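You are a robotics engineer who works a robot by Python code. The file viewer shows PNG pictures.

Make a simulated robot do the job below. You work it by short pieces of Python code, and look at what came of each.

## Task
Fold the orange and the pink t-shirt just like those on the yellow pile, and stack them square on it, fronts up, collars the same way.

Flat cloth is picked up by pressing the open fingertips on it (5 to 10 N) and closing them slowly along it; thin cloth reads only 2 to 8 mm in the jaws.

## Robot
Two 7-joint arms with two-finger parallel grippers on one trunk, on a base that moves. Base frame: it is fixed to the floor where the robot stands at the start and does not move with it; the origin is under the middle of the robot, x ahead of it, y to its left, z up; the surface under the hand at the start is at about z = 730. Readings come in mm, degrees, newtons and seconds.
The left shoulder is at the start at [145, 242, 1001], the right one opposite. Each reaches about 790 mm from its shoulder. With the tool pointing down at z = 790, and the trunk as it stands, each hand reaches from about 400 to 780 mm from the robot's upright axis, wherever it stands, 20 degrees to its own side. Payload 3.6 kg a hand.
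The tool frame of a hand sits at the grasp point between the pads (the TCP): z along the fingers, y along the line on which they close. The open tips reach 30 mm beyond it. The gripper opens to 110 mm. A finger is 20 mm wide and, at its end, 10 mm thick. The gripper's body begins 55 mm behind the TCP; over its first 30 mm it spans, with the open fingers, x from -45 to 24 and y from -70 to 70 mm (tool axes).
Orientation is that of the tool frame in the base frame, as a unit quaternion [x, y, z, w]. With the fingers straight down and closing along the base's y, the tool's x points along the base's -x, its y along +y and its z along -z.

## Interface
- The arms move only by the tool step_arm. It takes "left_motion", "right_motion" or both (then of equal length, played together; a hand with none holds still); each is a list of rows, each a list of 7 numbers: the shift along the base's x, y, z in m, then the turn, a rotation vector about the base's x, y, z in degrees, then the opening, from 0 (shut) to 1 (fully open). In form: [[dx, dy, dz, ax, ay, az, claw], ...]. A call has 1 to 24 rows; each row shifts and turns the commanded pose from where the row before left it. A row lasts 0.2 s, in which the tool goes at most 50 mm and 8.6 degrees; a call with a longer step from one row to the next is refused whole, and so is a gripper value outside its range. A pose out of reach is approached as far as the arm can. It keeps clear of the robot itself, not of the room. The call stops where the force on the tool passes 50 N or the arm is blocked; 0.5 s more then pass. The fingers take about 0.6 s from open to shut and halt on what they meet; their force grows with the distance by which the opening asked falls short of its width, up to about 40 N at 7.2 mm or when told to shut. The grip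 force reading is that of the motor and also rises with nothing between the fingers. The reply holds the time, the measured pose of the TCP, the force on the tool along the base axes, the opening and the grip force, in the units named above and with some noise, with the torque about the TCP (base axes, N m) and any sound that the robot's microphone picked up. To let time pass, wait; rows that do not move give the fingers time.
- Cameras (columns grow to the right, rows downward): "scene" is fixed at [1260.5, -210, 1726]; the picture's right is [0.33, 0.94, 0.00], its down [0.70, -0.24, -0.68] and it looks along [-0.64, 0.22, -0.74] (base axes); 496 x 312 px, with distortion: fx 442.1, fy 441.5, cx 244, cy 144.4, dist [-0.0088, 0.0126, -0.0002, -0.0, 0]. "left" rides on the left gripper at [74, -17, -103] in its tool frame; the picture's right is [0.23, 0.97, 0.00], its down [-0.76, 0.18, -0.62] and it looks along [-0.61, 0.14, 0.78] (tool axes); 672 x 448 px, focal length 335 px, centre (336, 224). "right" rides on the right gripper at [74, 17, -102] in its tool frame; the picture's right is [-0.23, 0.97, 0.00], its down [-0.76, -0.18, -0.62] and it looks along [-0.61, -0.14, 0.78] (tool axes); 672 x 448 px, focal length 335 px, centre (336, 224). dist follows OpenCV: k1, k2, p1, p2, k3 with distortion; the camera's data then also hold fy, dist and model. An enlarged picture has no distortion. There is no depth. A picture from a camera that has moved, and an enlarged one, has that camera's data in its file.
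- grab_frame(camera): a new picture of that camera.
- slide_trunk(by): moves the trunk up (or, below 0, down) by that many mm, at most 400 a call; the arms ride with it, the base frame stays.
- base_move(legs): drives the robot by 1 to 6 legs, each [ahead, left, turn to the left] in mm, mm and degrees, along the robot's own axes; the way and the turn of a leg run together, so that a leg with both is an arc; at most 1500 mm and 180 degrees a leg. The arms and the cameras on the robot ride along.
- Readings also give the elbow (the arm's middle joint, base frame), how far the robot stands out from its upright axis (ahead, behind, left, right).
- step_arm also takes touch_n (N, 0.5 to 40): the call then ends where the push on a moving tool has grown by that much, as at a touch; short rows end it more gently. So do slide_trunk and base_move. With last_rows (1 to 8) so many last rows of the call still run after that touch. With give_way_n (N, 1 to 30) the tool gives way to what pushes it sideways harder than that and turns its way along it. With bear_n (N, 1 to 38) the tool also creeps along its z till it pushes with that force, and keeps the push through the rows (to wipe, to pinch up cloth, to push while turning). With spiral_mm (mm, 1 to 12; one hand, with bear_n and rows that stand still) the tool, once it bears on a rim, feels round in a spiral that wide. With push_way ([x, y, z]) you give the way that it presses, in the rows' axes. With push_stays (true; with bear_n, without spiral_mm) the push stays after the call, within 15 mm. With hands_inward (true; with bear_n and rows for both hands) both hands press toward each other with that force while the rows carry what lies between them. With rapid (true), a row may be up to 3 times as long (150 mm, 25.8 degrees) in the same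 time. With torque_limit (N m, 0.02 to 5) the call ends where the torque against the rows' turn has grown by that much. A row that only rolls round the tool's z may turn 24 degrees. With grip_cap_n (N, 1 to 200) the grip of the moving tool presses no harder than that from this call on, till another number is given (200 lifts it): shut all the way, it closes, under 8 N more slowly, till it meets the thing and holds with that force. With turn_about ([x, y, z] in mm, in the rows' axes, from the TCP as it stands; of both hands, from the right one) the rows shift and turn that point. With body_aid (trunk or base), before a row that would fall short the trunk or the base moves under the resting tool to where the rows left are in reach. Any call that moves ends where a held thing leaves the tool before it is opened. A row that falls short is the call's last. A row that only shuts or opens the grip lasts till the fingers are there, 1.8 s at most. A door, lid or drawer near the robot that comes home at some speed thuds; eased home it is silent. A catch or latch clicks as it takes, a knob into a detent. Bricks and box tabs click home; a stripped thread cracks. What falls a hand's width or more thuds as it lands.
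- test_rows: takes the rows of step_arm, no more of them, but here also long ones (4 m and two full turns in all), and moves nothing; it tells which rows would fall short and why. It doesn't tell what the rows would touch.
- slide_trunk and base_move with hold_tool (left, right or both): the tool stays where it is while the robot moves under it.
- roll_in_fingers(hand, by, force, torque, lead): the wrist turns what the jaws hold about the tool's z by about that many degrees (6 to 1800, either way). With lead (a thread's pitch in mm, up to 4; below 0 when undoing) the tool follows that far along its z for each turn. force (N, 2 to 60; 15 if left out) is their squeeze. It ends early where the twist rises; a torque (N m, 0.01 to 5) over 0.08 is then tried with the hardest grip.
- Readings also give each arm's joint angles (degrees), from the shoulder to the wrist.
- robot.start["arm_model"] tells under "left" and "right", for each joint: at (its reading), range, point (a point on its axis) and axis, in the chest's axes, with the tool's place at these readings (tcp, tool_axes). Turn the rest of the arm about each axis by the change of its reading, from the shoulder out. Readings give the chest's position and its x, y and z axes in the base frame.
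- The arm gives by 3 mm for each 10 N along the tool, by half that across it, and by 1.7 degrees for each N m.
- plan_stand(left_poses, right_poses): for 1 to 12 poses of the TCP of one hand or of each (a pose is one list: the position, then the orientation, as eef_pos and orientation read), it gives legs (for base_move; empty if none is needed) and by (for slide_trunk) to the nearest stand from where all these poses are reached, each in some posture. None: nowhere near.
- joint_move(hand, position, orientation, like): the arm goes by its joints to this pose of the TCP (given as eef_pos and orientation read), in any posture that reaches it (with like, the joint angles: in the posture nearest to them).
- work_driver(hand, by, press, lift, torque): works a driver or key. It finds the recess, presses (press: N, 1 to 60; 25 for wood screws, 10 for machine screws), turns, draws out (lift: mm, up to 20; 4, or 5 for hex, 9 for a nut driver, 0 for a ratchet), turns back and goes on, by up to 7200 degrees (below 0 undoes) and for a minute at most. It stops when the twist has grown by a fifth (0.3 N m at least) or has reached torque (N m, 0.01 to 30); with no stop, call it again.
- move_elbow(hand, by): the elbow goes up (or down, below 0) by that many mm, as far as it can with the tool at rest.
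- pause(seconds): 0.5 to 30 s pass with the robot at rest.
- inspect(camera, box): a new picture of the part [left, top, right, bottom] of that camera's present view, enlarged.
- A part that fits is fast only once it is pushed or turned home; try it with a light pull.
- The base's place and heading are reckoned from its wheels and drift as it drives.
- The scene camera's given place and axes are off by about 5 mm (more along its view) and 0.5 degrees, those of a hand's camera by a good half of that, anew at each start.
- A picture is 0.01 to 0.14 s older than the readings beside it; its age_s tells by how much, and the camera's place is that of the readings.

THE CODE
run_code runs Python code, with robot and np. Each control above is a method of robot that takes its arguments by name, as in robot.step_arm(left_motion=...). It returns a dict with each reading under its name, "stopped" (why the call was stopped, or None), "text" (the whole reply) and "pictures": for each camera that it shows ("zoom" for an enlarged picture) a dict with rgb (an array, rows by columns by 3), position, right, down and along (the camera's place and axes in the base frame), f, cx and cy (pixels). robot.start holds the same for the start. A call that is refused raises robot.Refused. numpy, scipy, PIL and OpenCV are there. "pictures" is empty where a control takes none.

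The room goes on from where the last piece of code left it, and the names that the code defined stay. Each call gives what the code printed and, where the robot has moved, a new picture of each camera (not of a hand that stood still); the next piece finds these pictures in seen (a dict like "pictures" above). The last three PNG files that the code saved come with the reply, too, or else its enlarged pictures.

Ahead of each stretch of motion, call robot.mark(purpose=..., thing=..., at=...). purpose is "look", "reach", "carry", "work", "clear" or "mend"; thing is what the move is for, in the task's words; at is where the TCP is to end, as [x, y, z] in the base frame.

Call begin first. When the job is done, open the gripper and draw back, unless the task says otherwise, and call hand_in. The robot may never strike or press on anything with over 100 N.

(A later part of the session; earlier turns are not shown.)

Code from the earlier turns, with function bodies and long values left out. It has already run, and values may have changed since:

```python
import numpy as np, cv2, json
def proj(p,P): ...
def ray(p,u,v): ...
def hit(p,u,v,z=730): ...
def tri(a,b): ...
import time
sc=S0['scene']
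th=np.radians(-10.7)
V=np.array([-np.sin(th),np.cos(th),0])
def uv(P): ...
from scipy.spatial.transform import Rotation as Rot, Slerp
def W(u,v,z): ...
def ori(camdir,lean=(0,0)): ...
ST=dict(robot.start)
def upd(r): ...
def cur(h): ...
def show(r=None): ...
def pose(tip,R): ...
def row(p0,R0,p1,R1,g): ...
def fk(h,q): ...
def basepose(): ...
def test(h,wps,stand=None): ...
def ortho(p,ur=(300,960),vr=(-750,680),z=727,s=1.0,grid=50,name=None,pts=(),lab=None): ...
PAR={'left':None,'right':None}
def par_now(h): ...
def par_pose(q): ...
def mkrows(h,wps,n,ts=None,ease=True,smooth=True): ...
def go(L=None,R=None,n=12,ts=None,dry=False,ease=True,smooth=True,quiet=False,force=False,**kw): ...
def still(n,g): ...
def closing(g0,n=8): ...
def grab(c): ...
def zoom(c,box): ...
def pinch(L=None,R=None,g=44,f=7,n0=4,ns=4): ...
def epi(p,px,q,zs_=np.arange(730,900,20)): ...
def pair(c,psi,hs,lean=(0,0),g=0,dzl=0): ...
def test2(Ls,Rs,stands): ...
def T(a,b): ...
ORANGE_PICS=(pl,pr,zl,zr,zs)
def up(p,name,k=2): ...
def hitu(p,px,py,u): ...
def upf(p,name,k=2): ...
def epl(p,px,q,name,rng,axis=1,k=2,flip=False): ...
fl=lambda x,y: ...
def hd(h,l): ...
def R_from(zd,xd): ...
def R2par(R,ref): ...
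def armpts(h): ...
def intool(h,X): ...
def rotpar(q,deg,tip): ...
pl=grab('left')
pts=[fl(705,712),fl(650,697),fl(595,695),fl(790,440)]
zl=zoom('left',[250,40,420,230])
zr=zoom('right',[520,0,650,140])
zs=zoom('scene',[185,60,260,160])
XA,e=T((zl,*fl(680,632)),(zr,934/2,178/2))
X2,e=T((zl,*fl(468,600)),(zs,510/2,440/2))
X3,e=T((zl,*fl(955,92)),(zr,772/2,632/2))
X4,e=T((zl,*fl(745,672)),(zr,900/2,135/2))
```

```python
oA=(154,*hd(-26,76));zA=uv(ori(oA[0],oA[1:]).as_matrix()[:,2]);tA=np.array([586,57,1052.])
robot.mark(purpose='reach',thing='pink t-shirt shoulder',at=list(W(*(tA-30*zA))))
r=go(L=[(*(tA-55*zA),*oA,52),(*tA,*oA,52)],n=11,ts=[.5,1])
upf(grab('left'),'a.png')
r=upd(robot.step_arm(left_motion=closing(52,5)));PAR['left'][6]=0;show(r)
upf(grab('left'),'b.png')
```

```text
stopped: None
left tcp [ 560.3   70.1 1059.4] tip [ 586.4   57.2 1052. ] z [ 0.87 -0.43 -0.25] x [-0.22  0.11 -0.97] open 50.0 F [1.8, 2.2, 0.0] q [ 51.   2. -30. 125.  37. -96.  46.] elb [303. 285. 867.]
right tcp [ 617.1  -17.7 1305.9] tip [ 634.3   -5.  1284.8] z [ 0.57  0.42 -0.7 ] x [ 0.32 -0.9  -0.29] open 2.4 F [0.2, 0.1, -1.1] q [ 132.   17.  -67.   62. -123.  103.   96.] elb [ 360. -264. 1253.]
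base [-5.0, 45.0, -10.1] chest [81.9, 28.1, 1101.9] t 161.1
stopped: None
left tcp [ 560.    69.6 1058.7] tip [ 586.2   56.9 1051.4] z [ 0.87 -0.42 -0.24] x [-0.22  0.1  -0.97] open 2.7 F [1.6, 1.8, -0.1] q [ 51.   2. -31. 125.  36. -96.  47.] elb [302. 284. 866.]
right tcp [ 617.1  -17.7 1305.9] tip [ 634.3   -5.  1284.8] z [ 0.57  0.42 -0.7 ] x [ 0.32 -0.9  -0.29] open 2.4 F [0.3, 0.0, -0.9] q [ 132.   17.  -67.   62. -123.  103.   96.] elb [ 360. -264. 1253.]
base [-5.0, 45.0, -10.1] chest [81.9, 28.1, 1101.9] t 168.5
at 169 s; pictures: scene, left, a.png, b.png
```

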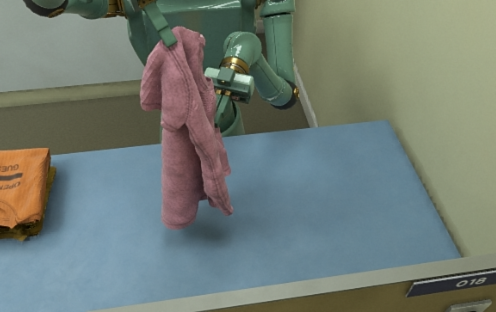

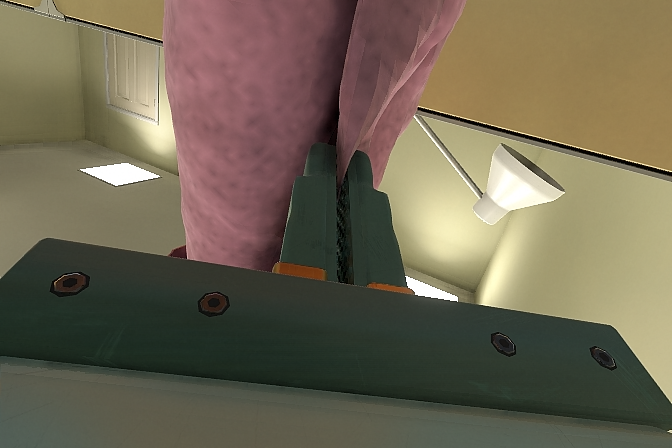

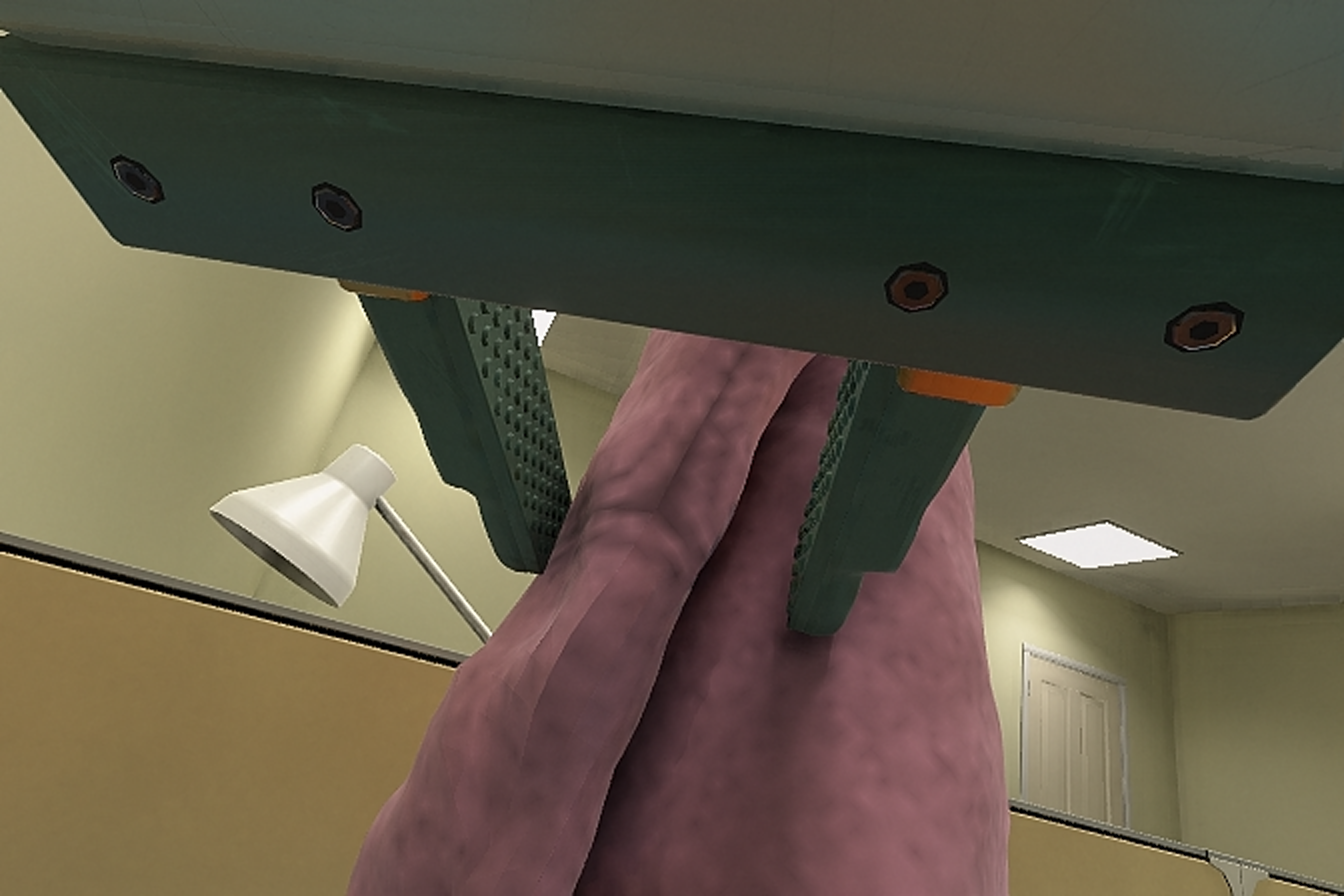

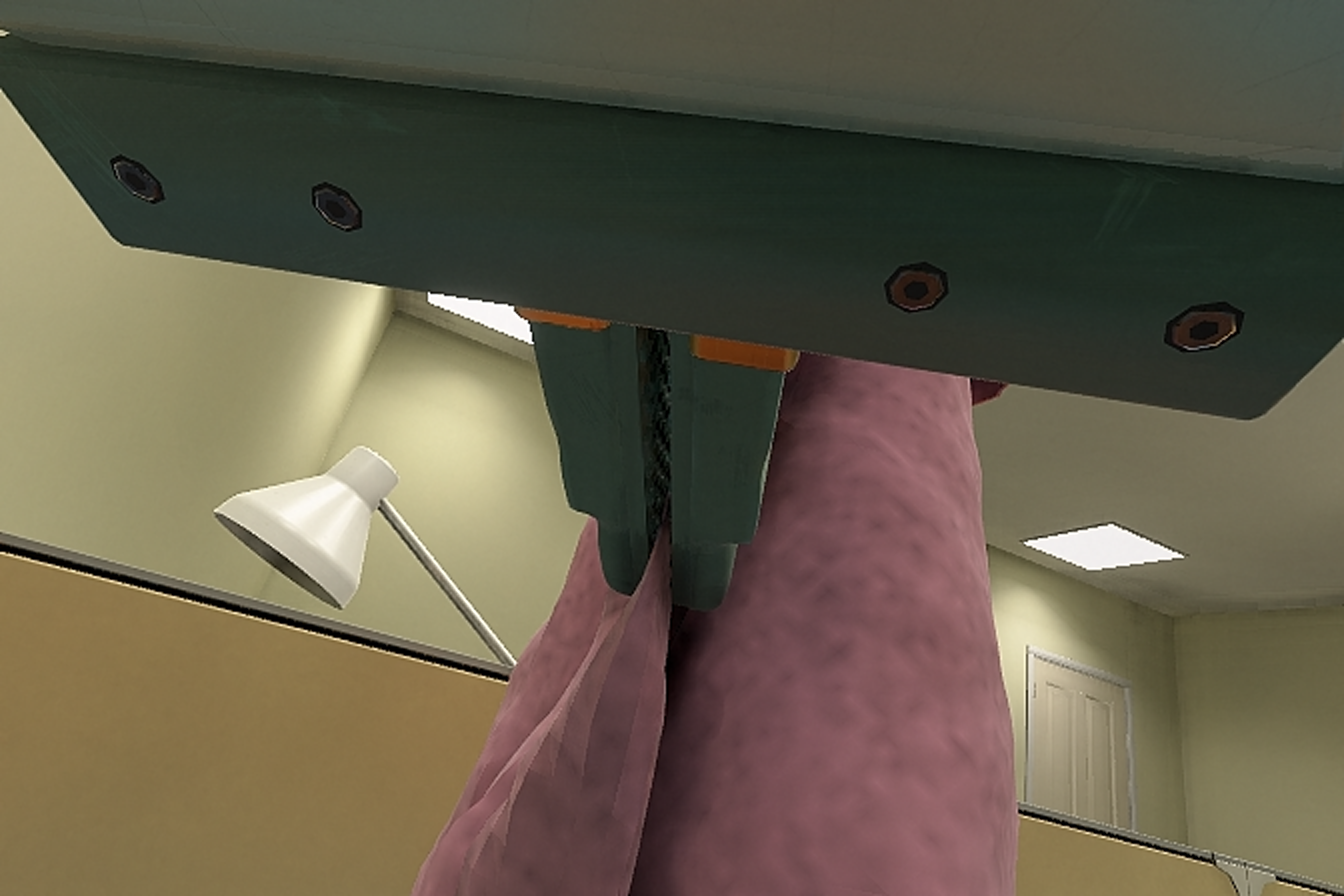

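```python
Lw=[(575,130,1120,125,45,-28,0),(560,165,1235,90,20,-8,0)]
Rw=[(600,-45,1270,-83,28,20,0),(560,-88,1235,-90,20,8,0)]
go(L=Lw,R=Rw,n=16,ts=[.5,1],dry=True)
robot.mark(purpose='work',thing='pink t-shirt',at=list(W(550,169,1263)))
r=go(L=Lw,R=Rw,n=16,ts=[.5,1])
up(zoom('scene',[100,0,340,200]),'b.png')
```

```text
[(np.float64(19.3), np.float64(7.4)), (np.float64(9.1), np.float64(2.3))] every row is in reach
stopped: None
left tcp [ 549.6  168.9 1263.9] tip [ 559.8  164.8 1236. ] z [ 0.34 -0.13 -0.93] x [ 0.03  0.99 -0.13] open 2.7 F [-0.2, 0.3, 0.0] q [ 132.   20.  -65.   68.  152. -147.   22.] elb [ 352.  368. 1250.]
right tcp [ 549.8  -92.  1263. ] tip [ 559.9  -87.9 1235. ] z [ 0.33  0.14 -0.93] x [ 0.03 -0.99 -0.14] open 2.4 F [0.4, 0.3, -0.8] q [ 140.   25.  -81.   70. -123.  131.   94.] elb [ 332. -301. 1277.]
base [-5.1, 45.0, -10.1] chest [81.8, 27.8, 1101.1] t 172.2
at 172 s; pictures: scene, right, left, b.png
```

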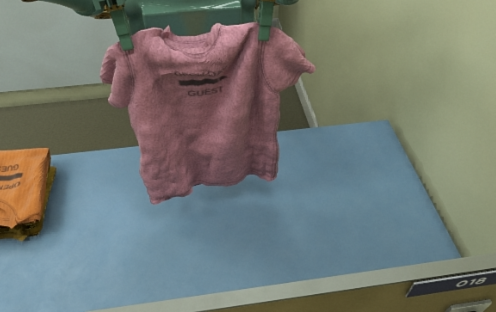

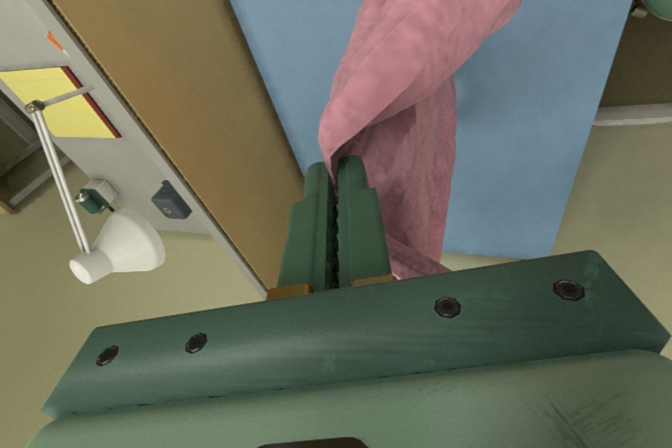

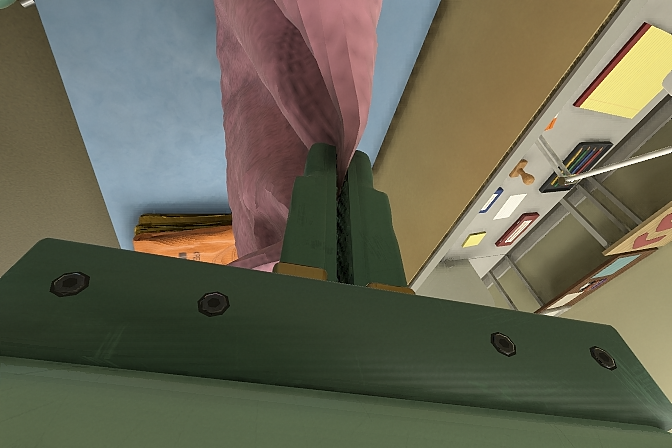

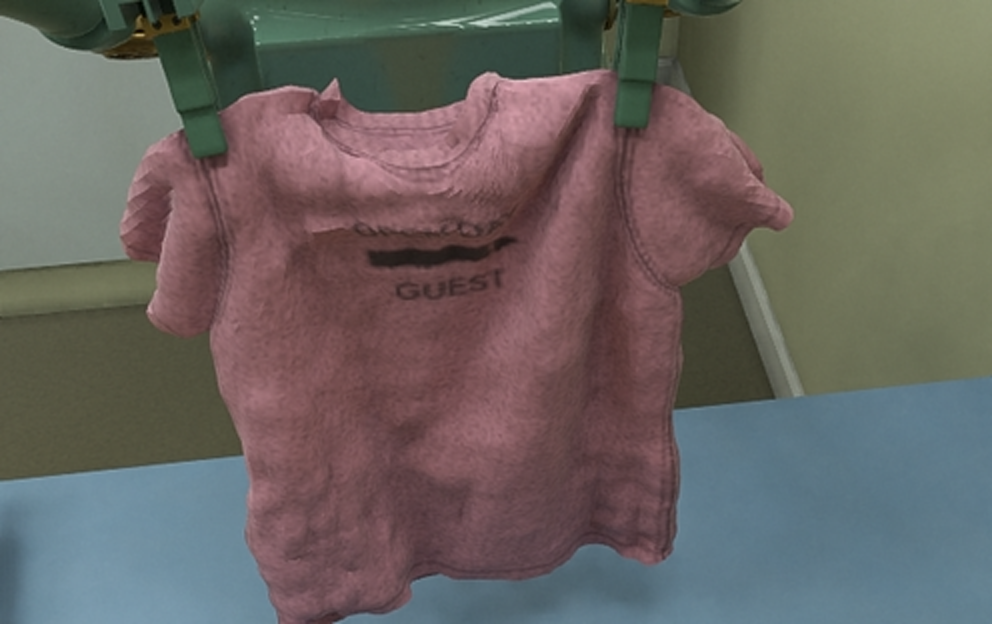

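```python
for px in [(153,204),(272,181),(225,186),(313,70),(100,75)]: print(px,[hitu(sc,*px,u).round().tolist() for u in (520,560)])
def pair2(c,psi,hs,leanL,leanR,twR=0,twL=0,g=0):
    # psi: heading from right hand to left hand
    d=np.array([np.cos(np.radians(psi)),np.sin(np.radians(psi))])*hs
    return (c[0]+d[0],c[1]+d[1],c[2],psi+twL,*leanL,g),(c[0]-d[0],c[1]-d[1],c[2],psi-180+twR,*leanR,g)
for tw in (20,30,40):
  for st in (None,(0,-60,0)):
    seq=[pair2((570,0,1200),45,132,(35,-15),(15,0),tw/2),pair2((585,-120,1165),0,132,(45,-25),(5,-5),tw),pair2((585,-20,1060),0,132,(40,-20),(0,-5),tw),pair2((585,100,940),0,132,(35,-15),(0,-5),tw),pair2((585,200,840),0,132,(25,-15),(0,-5),tw),pair2((585,280,760),0,132,(25,-15),(5,-10),tw)]
    print(tw,st,test2([s[0] for s in seq],[s[1] for s in seq],[st]*4+[(0,70,0)]*2),'\n')
```

```text
(153, 204) [[520.0, -121.0, 683.0], [560.0, -113.0, 738.0]]
(272, 181) [[520.0, 223.0, 724.0], [560.0, 212.0, 777.0]]
(225, 186) [[520.0, 87.0, 727.0], [560.0, 84.0, 780.0]]
(313, 70) [[520.0, 297.0, 1113.0], [560.0, 283.0, 1145.0]]
(100, 75) [[520.0, -158.0, 1153.0], [560.0, -149.0, 1183.0]]
20 None left hand would fall short: row 2 (row 2: joint 2 at its end (1 is at the shoulder); short by 16.0 mm and 3.0 degrees; another posture of the arm reaches the last pose; with body_aid the robot looks for a place from which the rows are in reach)
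right hand would fall short: row 4, 5, 6 (row 4: joint 5, 6, 7 at its end (1 is at the shoulder); short by 83.0 mm and 0.0 degrees; no clear posture reaches the last pose from here; it does with the base 71.0 mm ahead and 71.0 to the left; it does with the tool turned by [30.0, 5.0, 1.0] degrees about the base axes; with body_aid the robot looks for a place from which the rows are in reach) 

20 (0, -60, 0) right hand would fall short: row 4, 5, 6 (row 4: joint 5, 6, 7 at its end (1 is at the shoulder); short by 125.0 mm and 0.0 degrees; no clear posture reaches the last pose from here; it does with the base 71.0 mm ahead and 71.0 to the left; it does with the tool turned by [30.0, 5.0, 1.0] degrees about the base axes; with body_aid the robot looks for a place from which the rows are in reach) 

30 None left hand would fall short: row 2 (row 2: joint 2 at its end (1 is at the shoulder); short by 16.0 mm and 3.0 degrees; another posture of the arm reaches the last pose; with body_aid the robot looks for a place from which the rows are in reach)
right hand would fall short: row 5, 6 (row 5: joint 5, 7 at its end (1 is at the shoulder); short by 118.0 mm and 0.0 degrees; no clear posture reaches the last pose from here; it does with the base 71.0 mm ahead and 71.0 to the left; it does with the tool turned by [27.0, -12.0, 4.0] degrees about the base axes; with body_aid the robot looks for a place from which the rows are in reach) 

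30 (0, -60, 0) right hand would fall short: row 4, 5, 6 (row 4: joint 2, 5, 7 at its end (1 is at the shoulder); short by 4.0 mm and 0.0 degrees; no clear posture reaches the last pose from here; it does with the base 71.0 mm ahead and 71.0 to the left; it does with the tool turned by [27.0, -12.0, 4.0] degrees about the base axes; with body_aid the robot looks for a place from which the rows are in reach) 

40 None left hand would fall short: row 2 (row 2: joint 2 at its end (1 is at the shoulder); short by 16.0 mm and 3.0 degrees; another posture of the arm reaches the last pose; with body_aid the robot looks for a place from which the rows are in reach)
right hand would fall short: row 6 (row 6: joint 2, 5, 7 at its end (1 is at the shoulder); short by 77.0 mm and 4.0 degrees; no clear posture reaches the last pose from here; it does with the base 71.0 mm ahead and 71.0 to the left; it does with the tool turned by [29.0, -8.0, 3.0] degrees about the base axes; with body_aid the robot looks for a place from which the rows are in reach) 

40 (0, -60, 0) right hand would fall short: row 6 (row 6: joint 2, 5, 7 at its end (1 is at the shoulder); short by 77.0 mm and 4.0 degrees; no clear posture reaches the last pose from here; it does with the base 71.0 mm ahead and 71.0 to the left; it does with the tool turned by [29.0, -8.0, 3.0] degrees about the base axes; with body_aid the robot looks for a place from which the rows are in reach)
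at 175 s; pictures: scene
```

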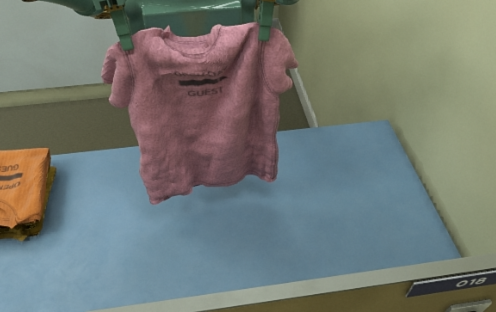

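```python
def chestT(stand):
    u,v,hdg,tr=stand   # tr: trunk offset from the start height (0..130 known)
    x=np.interp(tr,[-120,0,130,260],[160,126,88.5,50]);z=np.interp(tr,[-120,0,130,260],[915,1008.3,1101.7,1195]);bow=np.interp(tr,[-120,0,130,260],[27,20.54,13.65,7])
    B=Rot.from_euler('z',np.degrees(th)+hdg+0.6,degrees=True)
    return W(u,v,0)+B.apply([x,0,z]),B*Rot.from_euler('y',bow,degrees=True)
def test3(Ls,Rs,stands):
    a={};c0=np.array(ST['chest position']);C0=Rot.from_matrix(np.array(ST['chest axes']).T)
    for h,ws in(('left',Ls),('right',Rs)):
        if ws is None: continue
        p,R=cur(h);rows=[]
        for w,stand in zip(ws,stands):
            p1,R1=par_pose(np.array(w,float))
            if stand is not None:
                c1,C1=chestT(stand);p1=c0+(C0*C1.inv()).apply(p1-c1);R1=C0*C1.inv()*R1
            rows.append(row(p,R,p1,R1,0));p,R=p1,R1
        a[h+'_motion']=rows
    t=robot.test_rows(**a)['text']
    import re
    return re.sub(r'; (another posture|no clear|the last pose is|it does|with body_aid)[^)]*','',t)
print(uv(basepose()[0]),chestT((-13.2,43.3,0,130))[0],ST['chest position'])
def laypath(psi,cend,L=450,hs=140,ztop=1195):
    d=np.array([np.cos(np.radians(-psi)),np.sin(np.radians(-psi))])
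    out=[]
    for f,ln in((1,70),(0.75,55),(0.5,40),(0.25,28),(0,18)):
        c=np.array(cend)+d*L*f
        l=hd(-psi*0.8,ln)
        out.append(pair2((*c,750+(ztop-750)*f),90-psi,hs,l,hd(-psi*0.3,ln*0.9),twR=psi*0.25))
    return out
for psi,cend,sts in [(0,(385,40),[(-13,45,0,130),(-13,45,0,0),(30,45,0,130)]),(30,(430,120),[(-13,45,0,130),(-13,0,0,0),(30,0,0,130)]),(45,(455,180),[(-13,45,0,130),(-13,0,0,0),(30,0,0,130),(30,-50,0,130)])]:
    seq=laypath(psi,cend)
    for st in sts: print(psi,st,test3([s[0] for s in seq],[s[1] for s in seq],[st]*5),'\n')
```

```text
[-13.36632295  43.27067611   0.        ] [  82.19740696   29.47797815 1101.7       ] [81.8, 27.8, 1101.1]
0 (-13, 45, 0, 130) every row is in reach 

0 (-13, 45, 0, 0) left hand would fall short: row 5 (row 5: joint 4 at its end (1 is at the shoulder); short by 55.0 mm and 3.0 degrees)
right hand would fall short: row 5 (row 5: joint 4 at its end (1 is at the shoulder); short by 64.0 mm and 3.0 degrees) 

0 (30, 45, 0, 130) right hand would fall short: row 5 (row 5: joint 4, 5, 7 at its end (1 is at the shoulder); short by 18.0 mm and 1.0 degrees) 

30 (-13, 45, 0, 130) left hand would fall short: row 1, 2 (row 1: the arm is stretched; short by 100.0 mm and 16.0 degrees)
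right hand would fall short: row 5 (row 5: joint 5, 7 at its end (1 is at the shoulder); short by 117.0 mm and 6.0 degrees) 

30 (-13, 0, 0, 0) left hand would fall short: row 1, 2 (row 1: the arm is stretched; short by 88.0 mm and 19.0 degrees)
right hand would fall short: row 5 (row 5: joint 5, 7 at its end (1 is at the shoulder); short by 69.0 mm and 3.0 degrees) 

30 (30, 0, 0, 130) left hand would fall short: row 1 (row 1: the arm is stretched; short by 10.0 mm and 2.0 degrees)
right hand would fall short: row 4, 5 (row 4: joint 5, 7 at its end (1 is at the shoulder); short by 28.0 mm and 2.0 degrees) 

45 (-13, 45, 0, 130) left hand would fall short: row 1, 2 (row 1: the arm is stretched; short by 110.0 mm and 19.0 degrees)
right hand would fall short: row 4, 5 (row 4: joint 5, 7 at its end (1 is at the shoulder); short by 88.0 mm and 5.0 degrees) 

45 (-13, 0, 0, 0) left hand would fall short: row 1, 2 (row 1: the arm is stretched; short by 95.0 mm and 21.0 degrees)
right hand would fall short: row 4, 5 (row 4: joint 5, 7 at its end (1 is at the shoulder); short by 11.0 mm and 1.0 degrees) 

45 (30, 0, 0, 130) left hand would fall short: row 1 (row 1: the arm is stretched; short by 22.0 mm and 4.0 degrees)
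right hand would fall short: row 4, 5 (row 4: joint 5, 7 at its end (1 is at the shoulder); short by 146.0 mm and 10.0 degrees) 

45 (30, -50, 0, 130) left hand would fall short: row 1 (row 1: the arm is stretched; short by 4.0 mm and 1.0 degrees)
right hand would fall short: row 3, 4, 5 (row 3: joint 5, 7 at its end (1 is at the shoulder); short by 11.0 mm and 1.0 degrees)
at 175 s; pictures: scene
```

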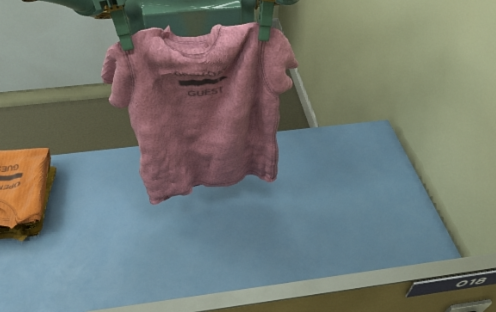

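```python
opl,opr=ORANGE_PICS[:2]
print(T((opr,488,91),(opl,184,67)),T((opr,503,113),(opl,168,95)))
for z in (50,150,300): print(z,uv(hit(opr,488,91,z)).round(),uv(hit(opr,492,40,z)).round(),uv(hit(opl,190,30,z)).round())
print('base then',uv(np.array([-160.9,-415.2,0])))
print(robot.plan_stand(left_poses=[pose((375,60,731),ori(180))],right_poses=[pose((800,60,729),ori(0))])['text'])
print(ST['trunk travel left (down, up)'])
```

```text
(array([ 250., -449.,  556.]), np.float64(0.9)) (array([ 264., -455.,  651.]), np.float64(0.3))
50 [  68. -247.   50.] [  62. -383.   50.] [  88. -514.   50.]
150 [ 104. -287.  150.] [  98. -409.  150.] [ 123. -491.  150.]
300 [ 157. -347.  300.] [ 153. -449.  300.] [ 174. -457.  300.]
base then [ -81.01362026 -437.85459154    0.        ]
legs: [[150.0, -150.0, 0.0], [0.0, 0.0, 60.0]]
by: 0.0
[-215.0, 548.0]
at 175 s; pictures: scene
```

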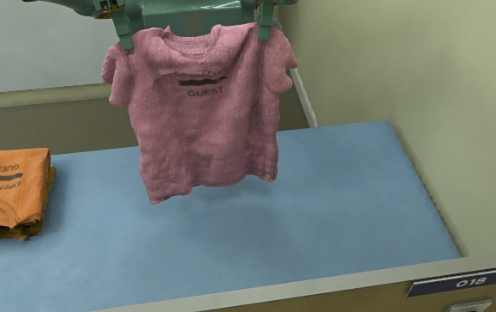

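```python
def laypath2(uc,v0,v1,psi=0,hs=142,ztop=1190,tw=0):
    out=[]
    for f,lL,lR in((0,(22,-55),(28,-30)),(0.25,(20,-45),(22,-25)),(0.5,(15,-35),(18,-20)),(0.75,(10,-25),(15,-15)),(1,(10,-20),(15,-15))):
        out.append(pair2((uc+np.tan(np.radians(psi))*(v1-v0)*(0.5-f),v0+(v1-v0)*f,ztop+(752-ztop)*f),psi,hs,lL,lR,twR=tw))
    return out
for st in [(0,150,-45,130),(0,200,-45,130),(40,150,-45,130),(40,200,-45,130),(40,200,-45,0),(40,200,-55,130),(40,120,-35,130),(0,200,-45,0)]:
  for tw in (0,15):
    seq=laypath2(600,-290,170,tw=tw)
    print(st,tw,test3([s[0] for s in seq],[s[1] for s in seq],[st]*5).replace('\n',' | ').replace(' (1 is at the shoulder)','').replace('hand would fall short',''))
```

```text
(0, 150, -45, 130) 0 right : row 3, 4, 5 (row 3: joint 5, 7 at its end; short by 80.0 mm and 3.0 degrees)
(0, 150, -45, 130) 15 right : row 4, 5 (row 4: joint 2, 7 at its end; short by 116.0 mm and 4.0 degrees)
(0, 200, -45, 130) 0 left : row 1, 2 (row 1: the arm is stretched; short by 42.0 mm and 8.0 degrees) | right : row 3, 4, 5 (row 3: joint 5, 7 at its end; short by 49.0 mm and 2.0 degrees)
(0, 200, -45, 130) 15 left : row 1, 2 (row 1: the arm is stretched; short by 42.0 mm and 8.0 degrees) | right : row 4, 5 (row 4: joint 2, 5, 7 at its end; short by 45.0 mm and 1.0 degrees)
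(40, 150, -45, 130) 0 right : row 3, 4, 5 (row 3: joint 5, 7 at its end; short by 109.0 mm and 4.0 degrees)
(40, 150, -45, 130) 15 right : row 4, 5 (row 4: joint 5, 7 at its end; short by 128.0 mm and 4.0 degrees)
(40, 200, -45, 130) 0 right : row 3, 4, 5 (row 3: joint 5, 7 at its end; short by 77.0 mm and 3.0 degrees)
(40, 200, -45, 130) 15 right : row 4, 5 (row 4: joint 5, 7 at its end; short by 99.0 mm and 4.0 degrees)
(40, 200, -45, 0) 0 left : row 1 (row 1: the arm is stretched; short by 8.0 mm and 2.0 degrees) | right : row 4, 5 (row 4: joint 5, 7 at its end; short by 149.0 mm and 5.0 degrees)
(40, 200, -45, 0) 15 left : row 1 (row 1: the arm is stretched; short by 8.0 mm and 2.0 degrees) | right : row 4, 5 (row 4: joint 2, 5, 7 at its end; short by 29.0 mm and 1.0 degrees)
(40, 200, -55, 130) 0 right : row 3, 4, 5 (row 3: joint 5, 7 at its end; short by 31.0 mm and 1.0 degrees)
(40, 200, -55, 130) 15 right : row 4, 5 (row 4: joint 2, 7 at its end; short by 114.0 mm and 4.0 degrees)
(40, 120, -35, 130) 0 right : row 3, 4, 5 (row 3: joint 5, 7 at its end; short by 157.0 mm and 6.0 degrees)
(40, 120, -35, 130) 15 right : row 3, 4, 5 (row 3: joint 5, 7 at its end; short by 38.0 mm and 1.0 degrees)
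(0, 200, -45, 0) 0 left : row 1, 2, 3, 4, 5 (row 1: the arm is stretched; short by 54.0 mm and 13.0 degrees) | right : row 3, 4, 5 (row 3: the arm would meet the other arm; short by 27.0 mm and 1.0 degrees)
(0, 200, -45, 0) 15 left : row 1, 2, 3, 4, 5 (row 1: the arm is stretched; short by 54.0 mm and 13.0 degrees) | right : row 3, 4, 5 (row 3: the arm would meet the other arm; short by 29.0 mm and 1.0 degrees)
at 175 s; pictures: scene
```

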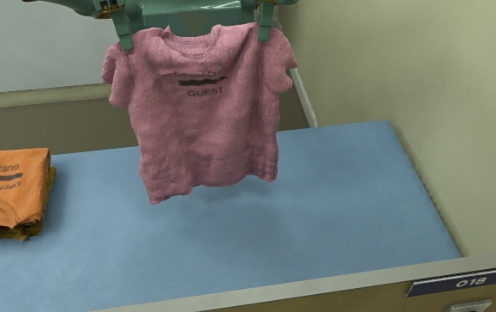

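```python
s0=pair2((680,40,1240),90,137,(45,-5),(45,5));s1=pair2((828,40,1225),90,140,(72,0),(72,0))
go(L=[s0[0],s1[0]],R=[s0[1],s1[1]],n=16,dry=True)
robot.mark(purpose='work',thing='pink t-shirt',at=list(W(800,40,1234)))
r=go(L=[s0[0],s1[0]],R=[s0[1],s1[1]],n=16)
r=upd(robot.pause(seconds=0.6));show()
```

```text
[(np.float64(20.1), np.float64(3.7)), (np.float64(20.3), np.float64(3.7))] every row is in reach
stopped: None
left tcp [ 799.9  180.3 1234. ] tip [ 828.4  180.2 1224.7] z [ 0.95 -0.   -0.31] x [0. 1. 0.] open 2.7 F [3.7, 0.1, 0.0] q [111.   8. -56.  48.  50. -71. -35.] elb [ 400.  310. 1154.]
right tcp [ 800.6  -99.8 1233.3] tip [ 829.2  -99.7 1224. ] z [ 0.95  0.   -0.31] x [ 0. -1.  0.] open 2.4 F [0.3, 0.3, -1.1] q [ 122.   15.  -85.   51. -147.   62.  122.] elb [ 389. -248. 1197.]
base [-5.0, 45.0, -10.1] chest [82.7, 27.7, 1100.5] t 178.5
left tcp [ 799.5  180.4 1234.1] tip [ 828.   180.3 1224.8] z [ 0.95 -0.   -0.31] x [0. 1. 0.] open 2.7 F [3.8, 0.3, 0.1] q [111.   8. -56.  48.  50. -71. -35.] elb [ 400.  310. 1154.]
right tcp [ 800.2  -99.9 1233.5] tip [ 828.7  -99.9 1224.1] z [ 0.95  0.   -0.31] x [-0. -1. -0.] open 2.4 F [0.3, 0.4, -1.1] q [ 122.   15.  -85.   51. -147.   62.  121.] elb [ 389. -249. 1197.]
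base [-5.0, 45.0, -10.1] chest [82.3, 27.8, 1100.5] t 179.1
at 179 s; pictures: scene, right, left
```

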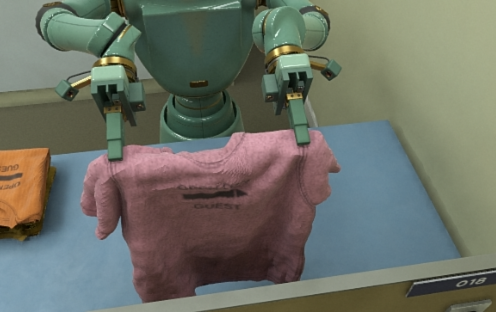

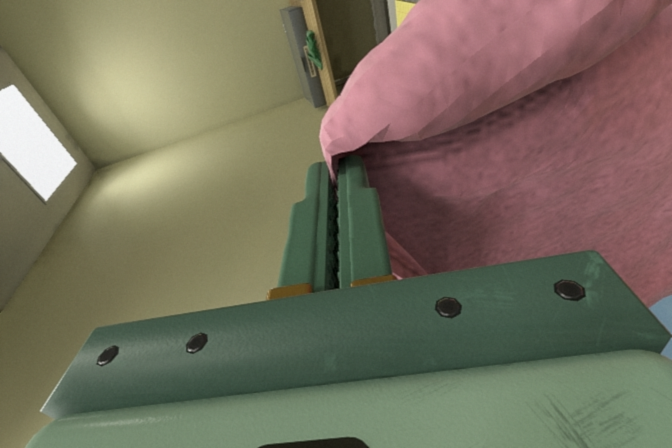

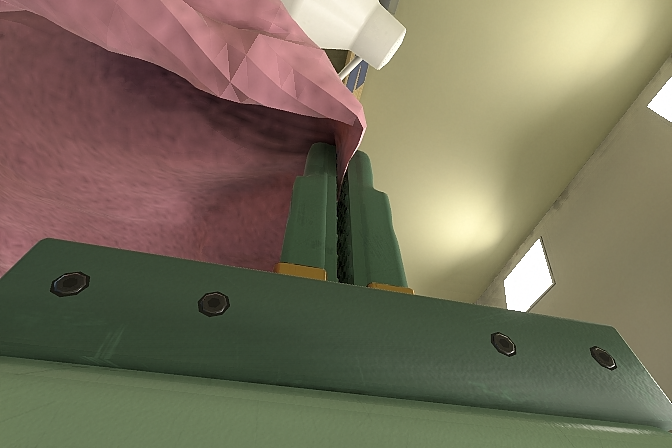

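```python
seq=[pair2((842,40,1178),90,142,(72,0),(72,0)),pair2((790,40,1140),90,143,(66,0),(66,0)),pair2((700,40,1060),90,144,(56,0),(56,0)),pair2((600,40,965),90,144,(45,0),(45,0))]
go(L=[s[0] for s in seq],R=[s[1] for s in seq],n=18,dry=True)
robot.mark(purpose='work',thing='pink t-shirt',at=list(W(368,40,780)))
r=go(L=[s[0] for s in seq],R=[s[1] for s in seq],n=18)
```

```text
[(np.float64(25.2), np.float64(2.7)), (np.float64(25.2), np.float64(2.7))] every row is in reach
stopped: None
left tcp [579.6 183.9 985.7] tip [600.9 184.  964.6] z [ 0.71  0.   -0.7 ] x [-0.  1.  0.] open 2.7 F [1.7, -0.7, 0.0] q [  81.   32.  -59.  116.   78. -121.   15.] elb [ 352.  433. 1005.]
right tcp [ 578.3 -103.8  986.8] tip [ 599.6 -103.8  965.6] z [ 0.71  0.   -0.71] x [ 0. -1. -0.] open 2.4 F [0.4, 0.2, -0.6] q [ 118.   40. -102.  118. -154.   90.  149.] elb [ 349. -376. 1154.]
base [-5.0, 45.0, -10.1] chest [82.0, 28.0, 1101.8] t 185.3
at 185 s; pictures: scene, right, left
```

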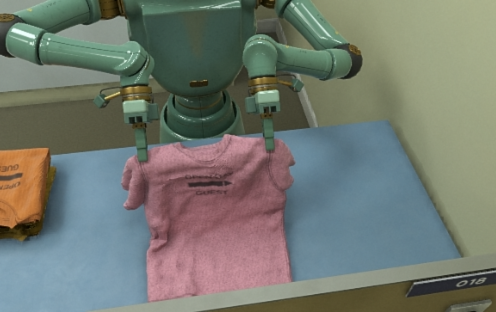

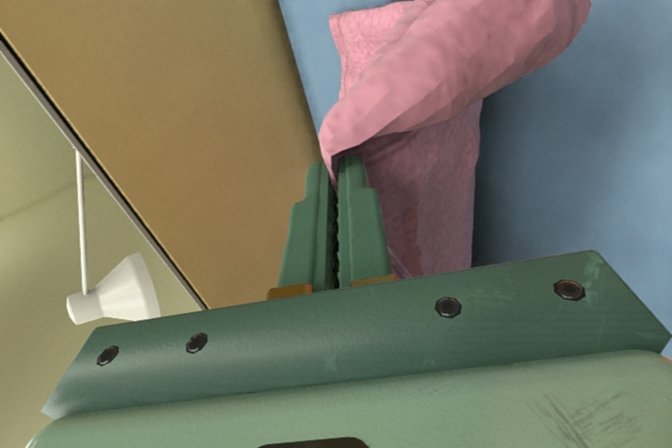

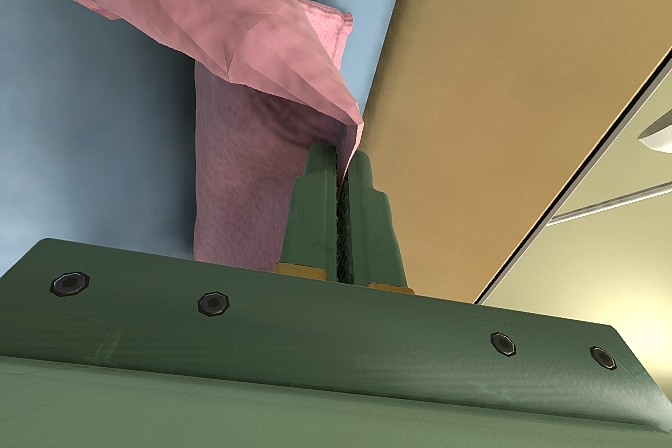

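```python
P_=dict(seen);print(uv(hit(P_['right'],330,15,730)).round(),uv(hit(P_['left'],353,14,730)).round())
seq=[pair2((520,40,892),90,145,(35,0),(35,0)),pair2((440,40,818),90,146,(26,0),(26,0)),pair2((375,40,752),90,146,(18,0),(18,0))]
go(L=[s[0] for s in seq],R=[s[1] for s in seq],n=15,dry=True)
r=go(L=[s[0] for s in seq],R=[s[1] for s in seq],n=15)
ortho(zoom('scene',[70,110,360,300]),ur=(280,900),vr=(-300,380),z=728,s=1.5,name='c.png')
```

```text
[ 839. -125.  730.] [859. 208. 730.]
[(np.float64(22.2), np.float64(2.2)), (np.float64(22.2), np.float64(2.2))] every row is in reach
stopped: None
left tcp [366.  186.  780.3] tip [375.2 186.  751.7] z [ 0.3  -0.   -0.95] x [ 0.  1. -0.] open 2.7 F [0.4, -1.4, 0.1] q [  59.   41.  -78.  137.   79. -124.   38.] elb [274. 471. 925.]
right tcp [ 365.9 -105.9  780.6] tip [ 375.3 -105.9  752.1] z [ 0.31  0.   -0.95] x [-0. -1. -0.] open 2.4 F [0.6, 0.5, -0.3] q [  98.   39. -119.  139. -164.   93.  172.] elb [ 353. -374. 1061.]
base [-5.0, 45.0, -10.1] chest [81.6, 28.3, 1102.1] t 190.3
at 190 s; pictures: scene, right, left, c.png
```

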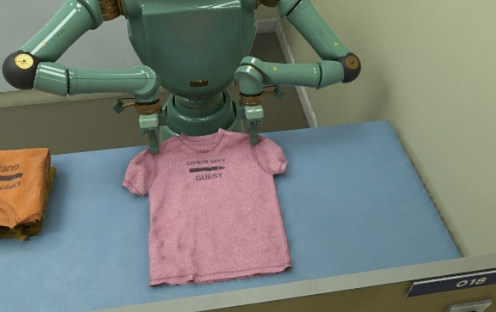

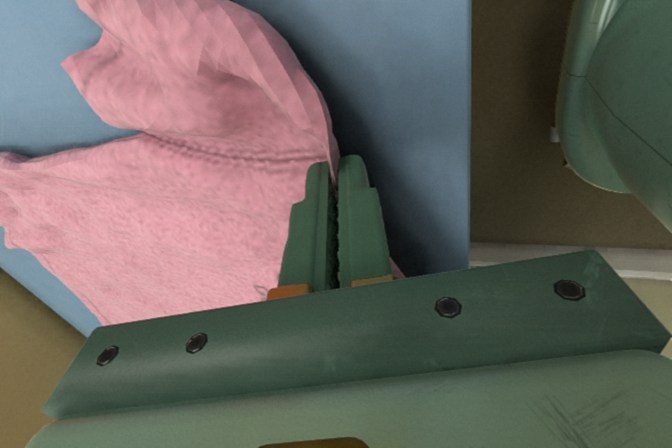

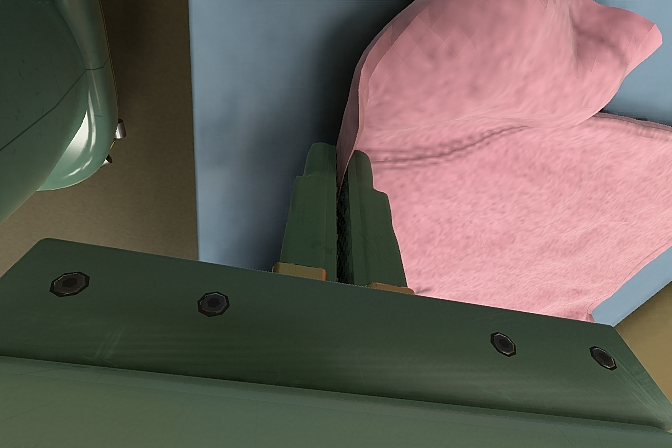

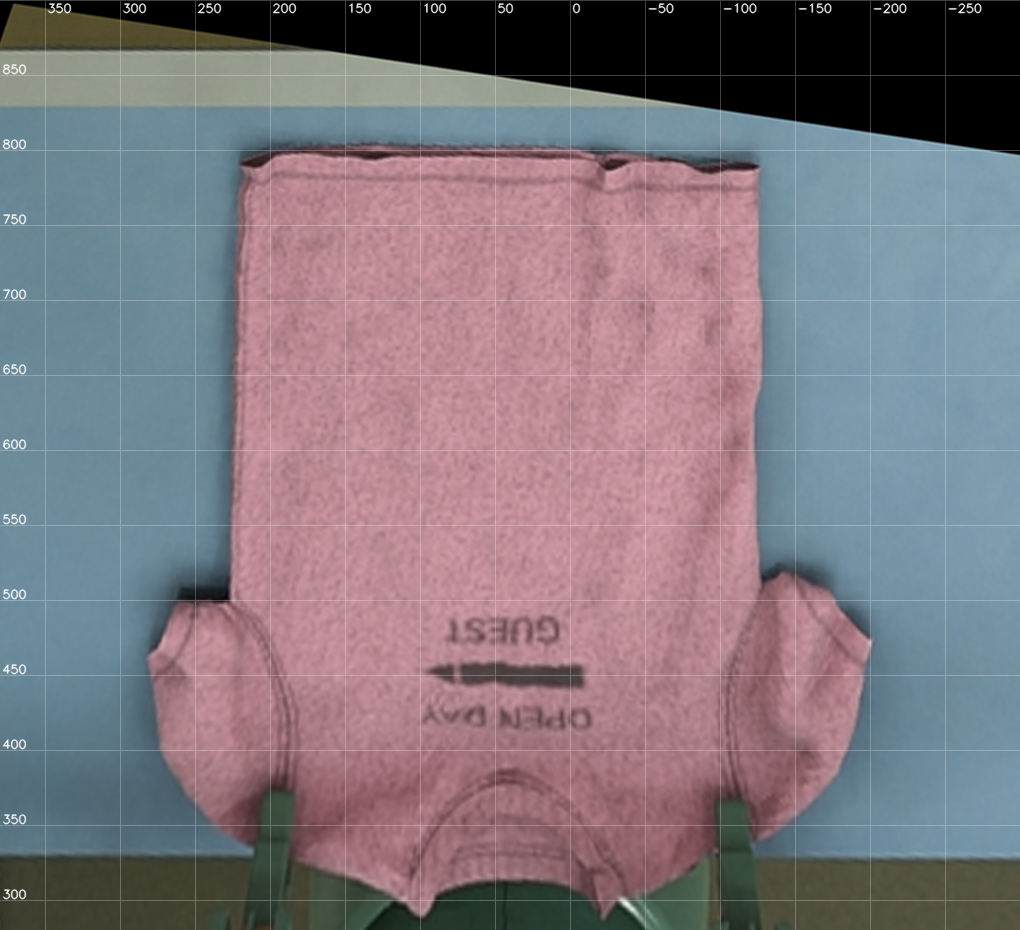

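```python
def foldpath(c,psi,hs,lean,g=0):
    return pair(c,psi,hs,lean,g)
for st in [(0,-50,25,130),(0,-50,35,130),(30,-50,25,130),(30,-50,35,130),(0,-50,25,0),(0,-50,35,0),(0,-50,15,0),(30,-50,15,0),(60,-50,0,0),(0,20,35,0),(0,20,25,0)]:
    h=st[2]
    Ls=[(400,60,810,130,0,0,44),(365,-48,790,180,0,0,44),(365,-48,731,180,0,0,44)]
    Rs=[(600,-80,810,-45,0,0,44),(770,-43,790,0,0,0,44),(770,-43,729,0,0,0,44)]
    for c,psi,ln in [((560,20,900),0,(10,0)),((545,60,1070),-10,(25,5)),((520,100,1090),-45,(25,10)),((st[0]+560*np.cos(np.radians(h)),st[1]+560*np.sin(np.radians(h)),1090),h-90,hd(h,30))]:
        a,b=pair(c,psi,203,ln);Ls.append(a);Rs.append(b)
    print(st,test3(Ls,Rs,[st]*7).replace('\n',' | ').replace(' (1 is at the shoulder)','').replace('hand would fall short',''))
```

```text
(0, -50, 25, 130) right : row 3 (row 3: the arm is stretched; short by 38.0 mm and 0.0 degrees)
(0, -50, 35, 130) left : row 2, 3 (row 2: joint 2 at its end; short by 28.0 mm and 10.0 degrees)
(30, -50, 25, 130) left : row 4, 5, 6, 7 (row 4: the arm would meet the robot's body; short by 100.0 mm and 5.0 degrees)
(30, -50, 35, 130) left : row 2, 3, 4, 5, 6, 7 (row 2: joint 2 at its end; short by 10.0 mm and 4.0 degrees)
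(0, -50, 25, 0) left : row 5, 6, 7 (row 5: the arm would meet the robot's body; short by 126.0 mm and 13.0 degrees)
(0, -50, 35, 0) left : row 2, 3, 4, 5, 6, 7 (row 2: joint 2 at its end; short by 43.0 mm and 19.0 degrees)
(0, -50, 15, 0) left : row 4, 5, 6 (row 4: the arm would meet the robot's body; short by 104.0 mm and 6.0 degrees)
(30, -50, 15, 0) left : row 2, 3, 4, 5, 6 (row 2: the arm would meet the robot's body; short by 41.0 mm and 17.0 degrees)
(60, -50, 0, 0) left : row 1, 2, 3, 4, 5, 6, 7 (row 1: joint 4 at its end; short by 97.0 mm and 21.0 degrees) | right : row 2, 3, 4, 5 (row 2: the arm is stretched; short by 12.0 mm and 2.0 degrees)
(0, 20, 35, 0) left : row 1, 2, 3, 4, 5, 6, 7 (row 1: joint 2 at its end; short by 11.0 mm and 0.0 degrees)
(0, 20, 25, 0) left : row 2, 3, 4, 5, 6, 7 (row 2: joint 2 at its end; short by 47.0 mm and 20.0 degrees)
at 191 s; pictures: scene
```

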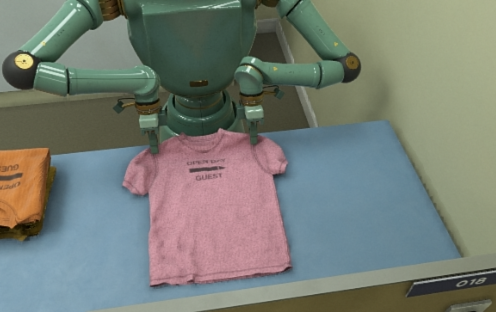

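```python
def cl(t): return t.replace('\n',' | ').replace(' (1 is at the shoulder)','').replace('hand would fall short','')
for st in [(0,-150,35,130),(30,-150,35,130),(0,-150,25,0),(0,-150,35,0),(20,-200,40,130),(0,-200,40,0),(0,-200,45,130),(30,-120,30,130),(0,-120,25,0),(0,-250,45,0),(0,-250,50,130)]:
    h=st[2]
    Ls=[(400,60,810,130,0,0,44),(365,-48,790,180,0,0,44),(365,-48,731,180,0,0,44)]
    Rs=[(600,-80,810,-45,0,0,44),(770,-43,790,0,0,0,44),(770,-43,729,0,0,0,44)]
    for c,psi,ln in [((575,50,900),-5,(15,5)),((590,80,1070),-25,(28,10)),((st[0]+620*np.cos(np.radians(h*0.7)),st[1]+620*np.sin(np.radians(h*0.7)),1090),h-90,hd(h,35))]:
        a,b=pair(c,psi,203,ln);Ls.append(a);Rs.append(b)
    print(st,cl(test3(Ls,Rs,[st]*7)))
```

```text
(0, -150, 35, 130) right : row 3 (row 3: the arm is stretched; short by 21.0 mm and 0.0 degrees)
(30, -150, 35, 130) every row is in reach
(0, -150, 25, 0) every row is in reach
(0, -150, 35, 0) every row is in reach
(20, -200, 40, 130) every row is in reach
(0, -200, 40, 0) every row is in reach
(0, -200, 45, 130) every row is in reach
(30, -120, 30, 130) every row is in reach
(0, -120, 25, 0) every row is in reach
(0, -250, 45, 0) every row is in reach
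(0, -250, 50, 130) every row is in reach
at 191 s; pictures: scene
```

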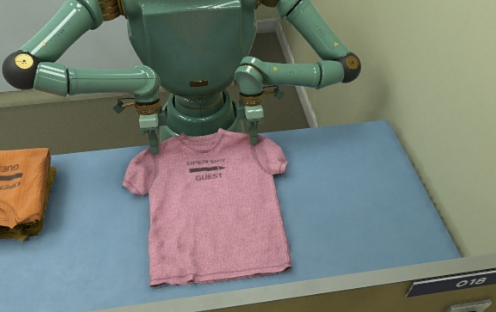

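```python
robot.mark(purpose='clear',thing='pink t-shirt',at=list(W(400,150,870)))
r=go(L=[(375,186,752,90,16,0,24)],R=[(375,-106,752,-90,16,0,24)],n=3,quiet=True)
r=go(L=[(364,186,780,90,9,0,26),(380,175,815,100,3,0,36),(430,100,850,125,0,0,44)],R=[(364,-106,780,-90,9,0,26),(385,-112,815,-82,3,0,36),(520,-200,860,-60,0,0,44)],n=11)
def leg_to(u,v,hdg):
    b0,B0=basepose();h0=ST['robot x, y, heading'][2];h1=np.degrees(th)+hdg;dh=h1-h0
    d=W(u,v,0)-b0;a=np.radians(dh);k=1 if abs(a)<1e-3 else (a/2)/np.sin(a/2)
    e=Rot.from_euler('z',-(h0+dh/2),degrees=True).apply(d)*k
    return [float(e[0]),float(e[1]),float(dh)]
lg=leg_to(38,-140,33);print(lg)
robot.mark(purpose='reach',thing='pink t-shirt',at=list(W(770,-43,820)))
r=upd(robot.base_move(legs=[lg]));show(r);print(uv(basepose()[0]))
ortho(zoom('scene',[70,110,360,300]),ur=(280,900),vr=(-300,380),z=728,s=1.5,name='c.png')
```

```text
stopped: None
left tcp [430.2  99.7 879.5] tip [429.9  99.6 849.5] z [-0.01 -0.   -1.  ] x [-0.58  0.82  0.  ] open 43.2 F [0.0, 0.1, -0.3] q [  89.   23.  -79.  111.  122. -123.   74.] elb [ 380.  382. 1029.]
right tcp [ 520.6 -199.9  890.1] tip [ 520.5 -199.8  860.1] z [-0.  0. -1.] x [ 0.5  -0.86 -0.  ] open 44.5 F [0.5, 0.0, 0.2] q [ 116.   47. -110.  102. -111.   93.   85.] elb [ 326. -408. 1139.]
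base [-5.0, 45.0, -10.1] chest [81.6, 28.3, 1102.3] t 194.3
[-3.9489093767069217, -192.8436570789345, 32.4]
stopped: None
left tcp [379.2 142.9 879.3] tip [379.2 142.9 849.3] z [ 0.  0. -1.] x [-0.93  0.37  0.  ] open 43.2 F [0.2, -0.4, 0.2] q [  89.   23.  -80.  112.  122. -123.   74.] elb [ 184.  352. 1029.]
right tcp [619.8 -58.  889.8] tip [619.6 -57.9 859.8] z [-0.  0. -1.] x [ 0.89 -0.45 -0.01] open 44.5 F [0.6, 0.2, 0.0] q [ 116.   47. -110.  102. -111.   92.   85.] elb [ 571. -338. 1139.]
base [17.8, -150.9, 23.1] chest [93.5, -119.1, 1102.6] t 196.4
[  45.50760004 -144.97140524    0.        ]
at 196 s; pictures: scene, right, left, c.png
```

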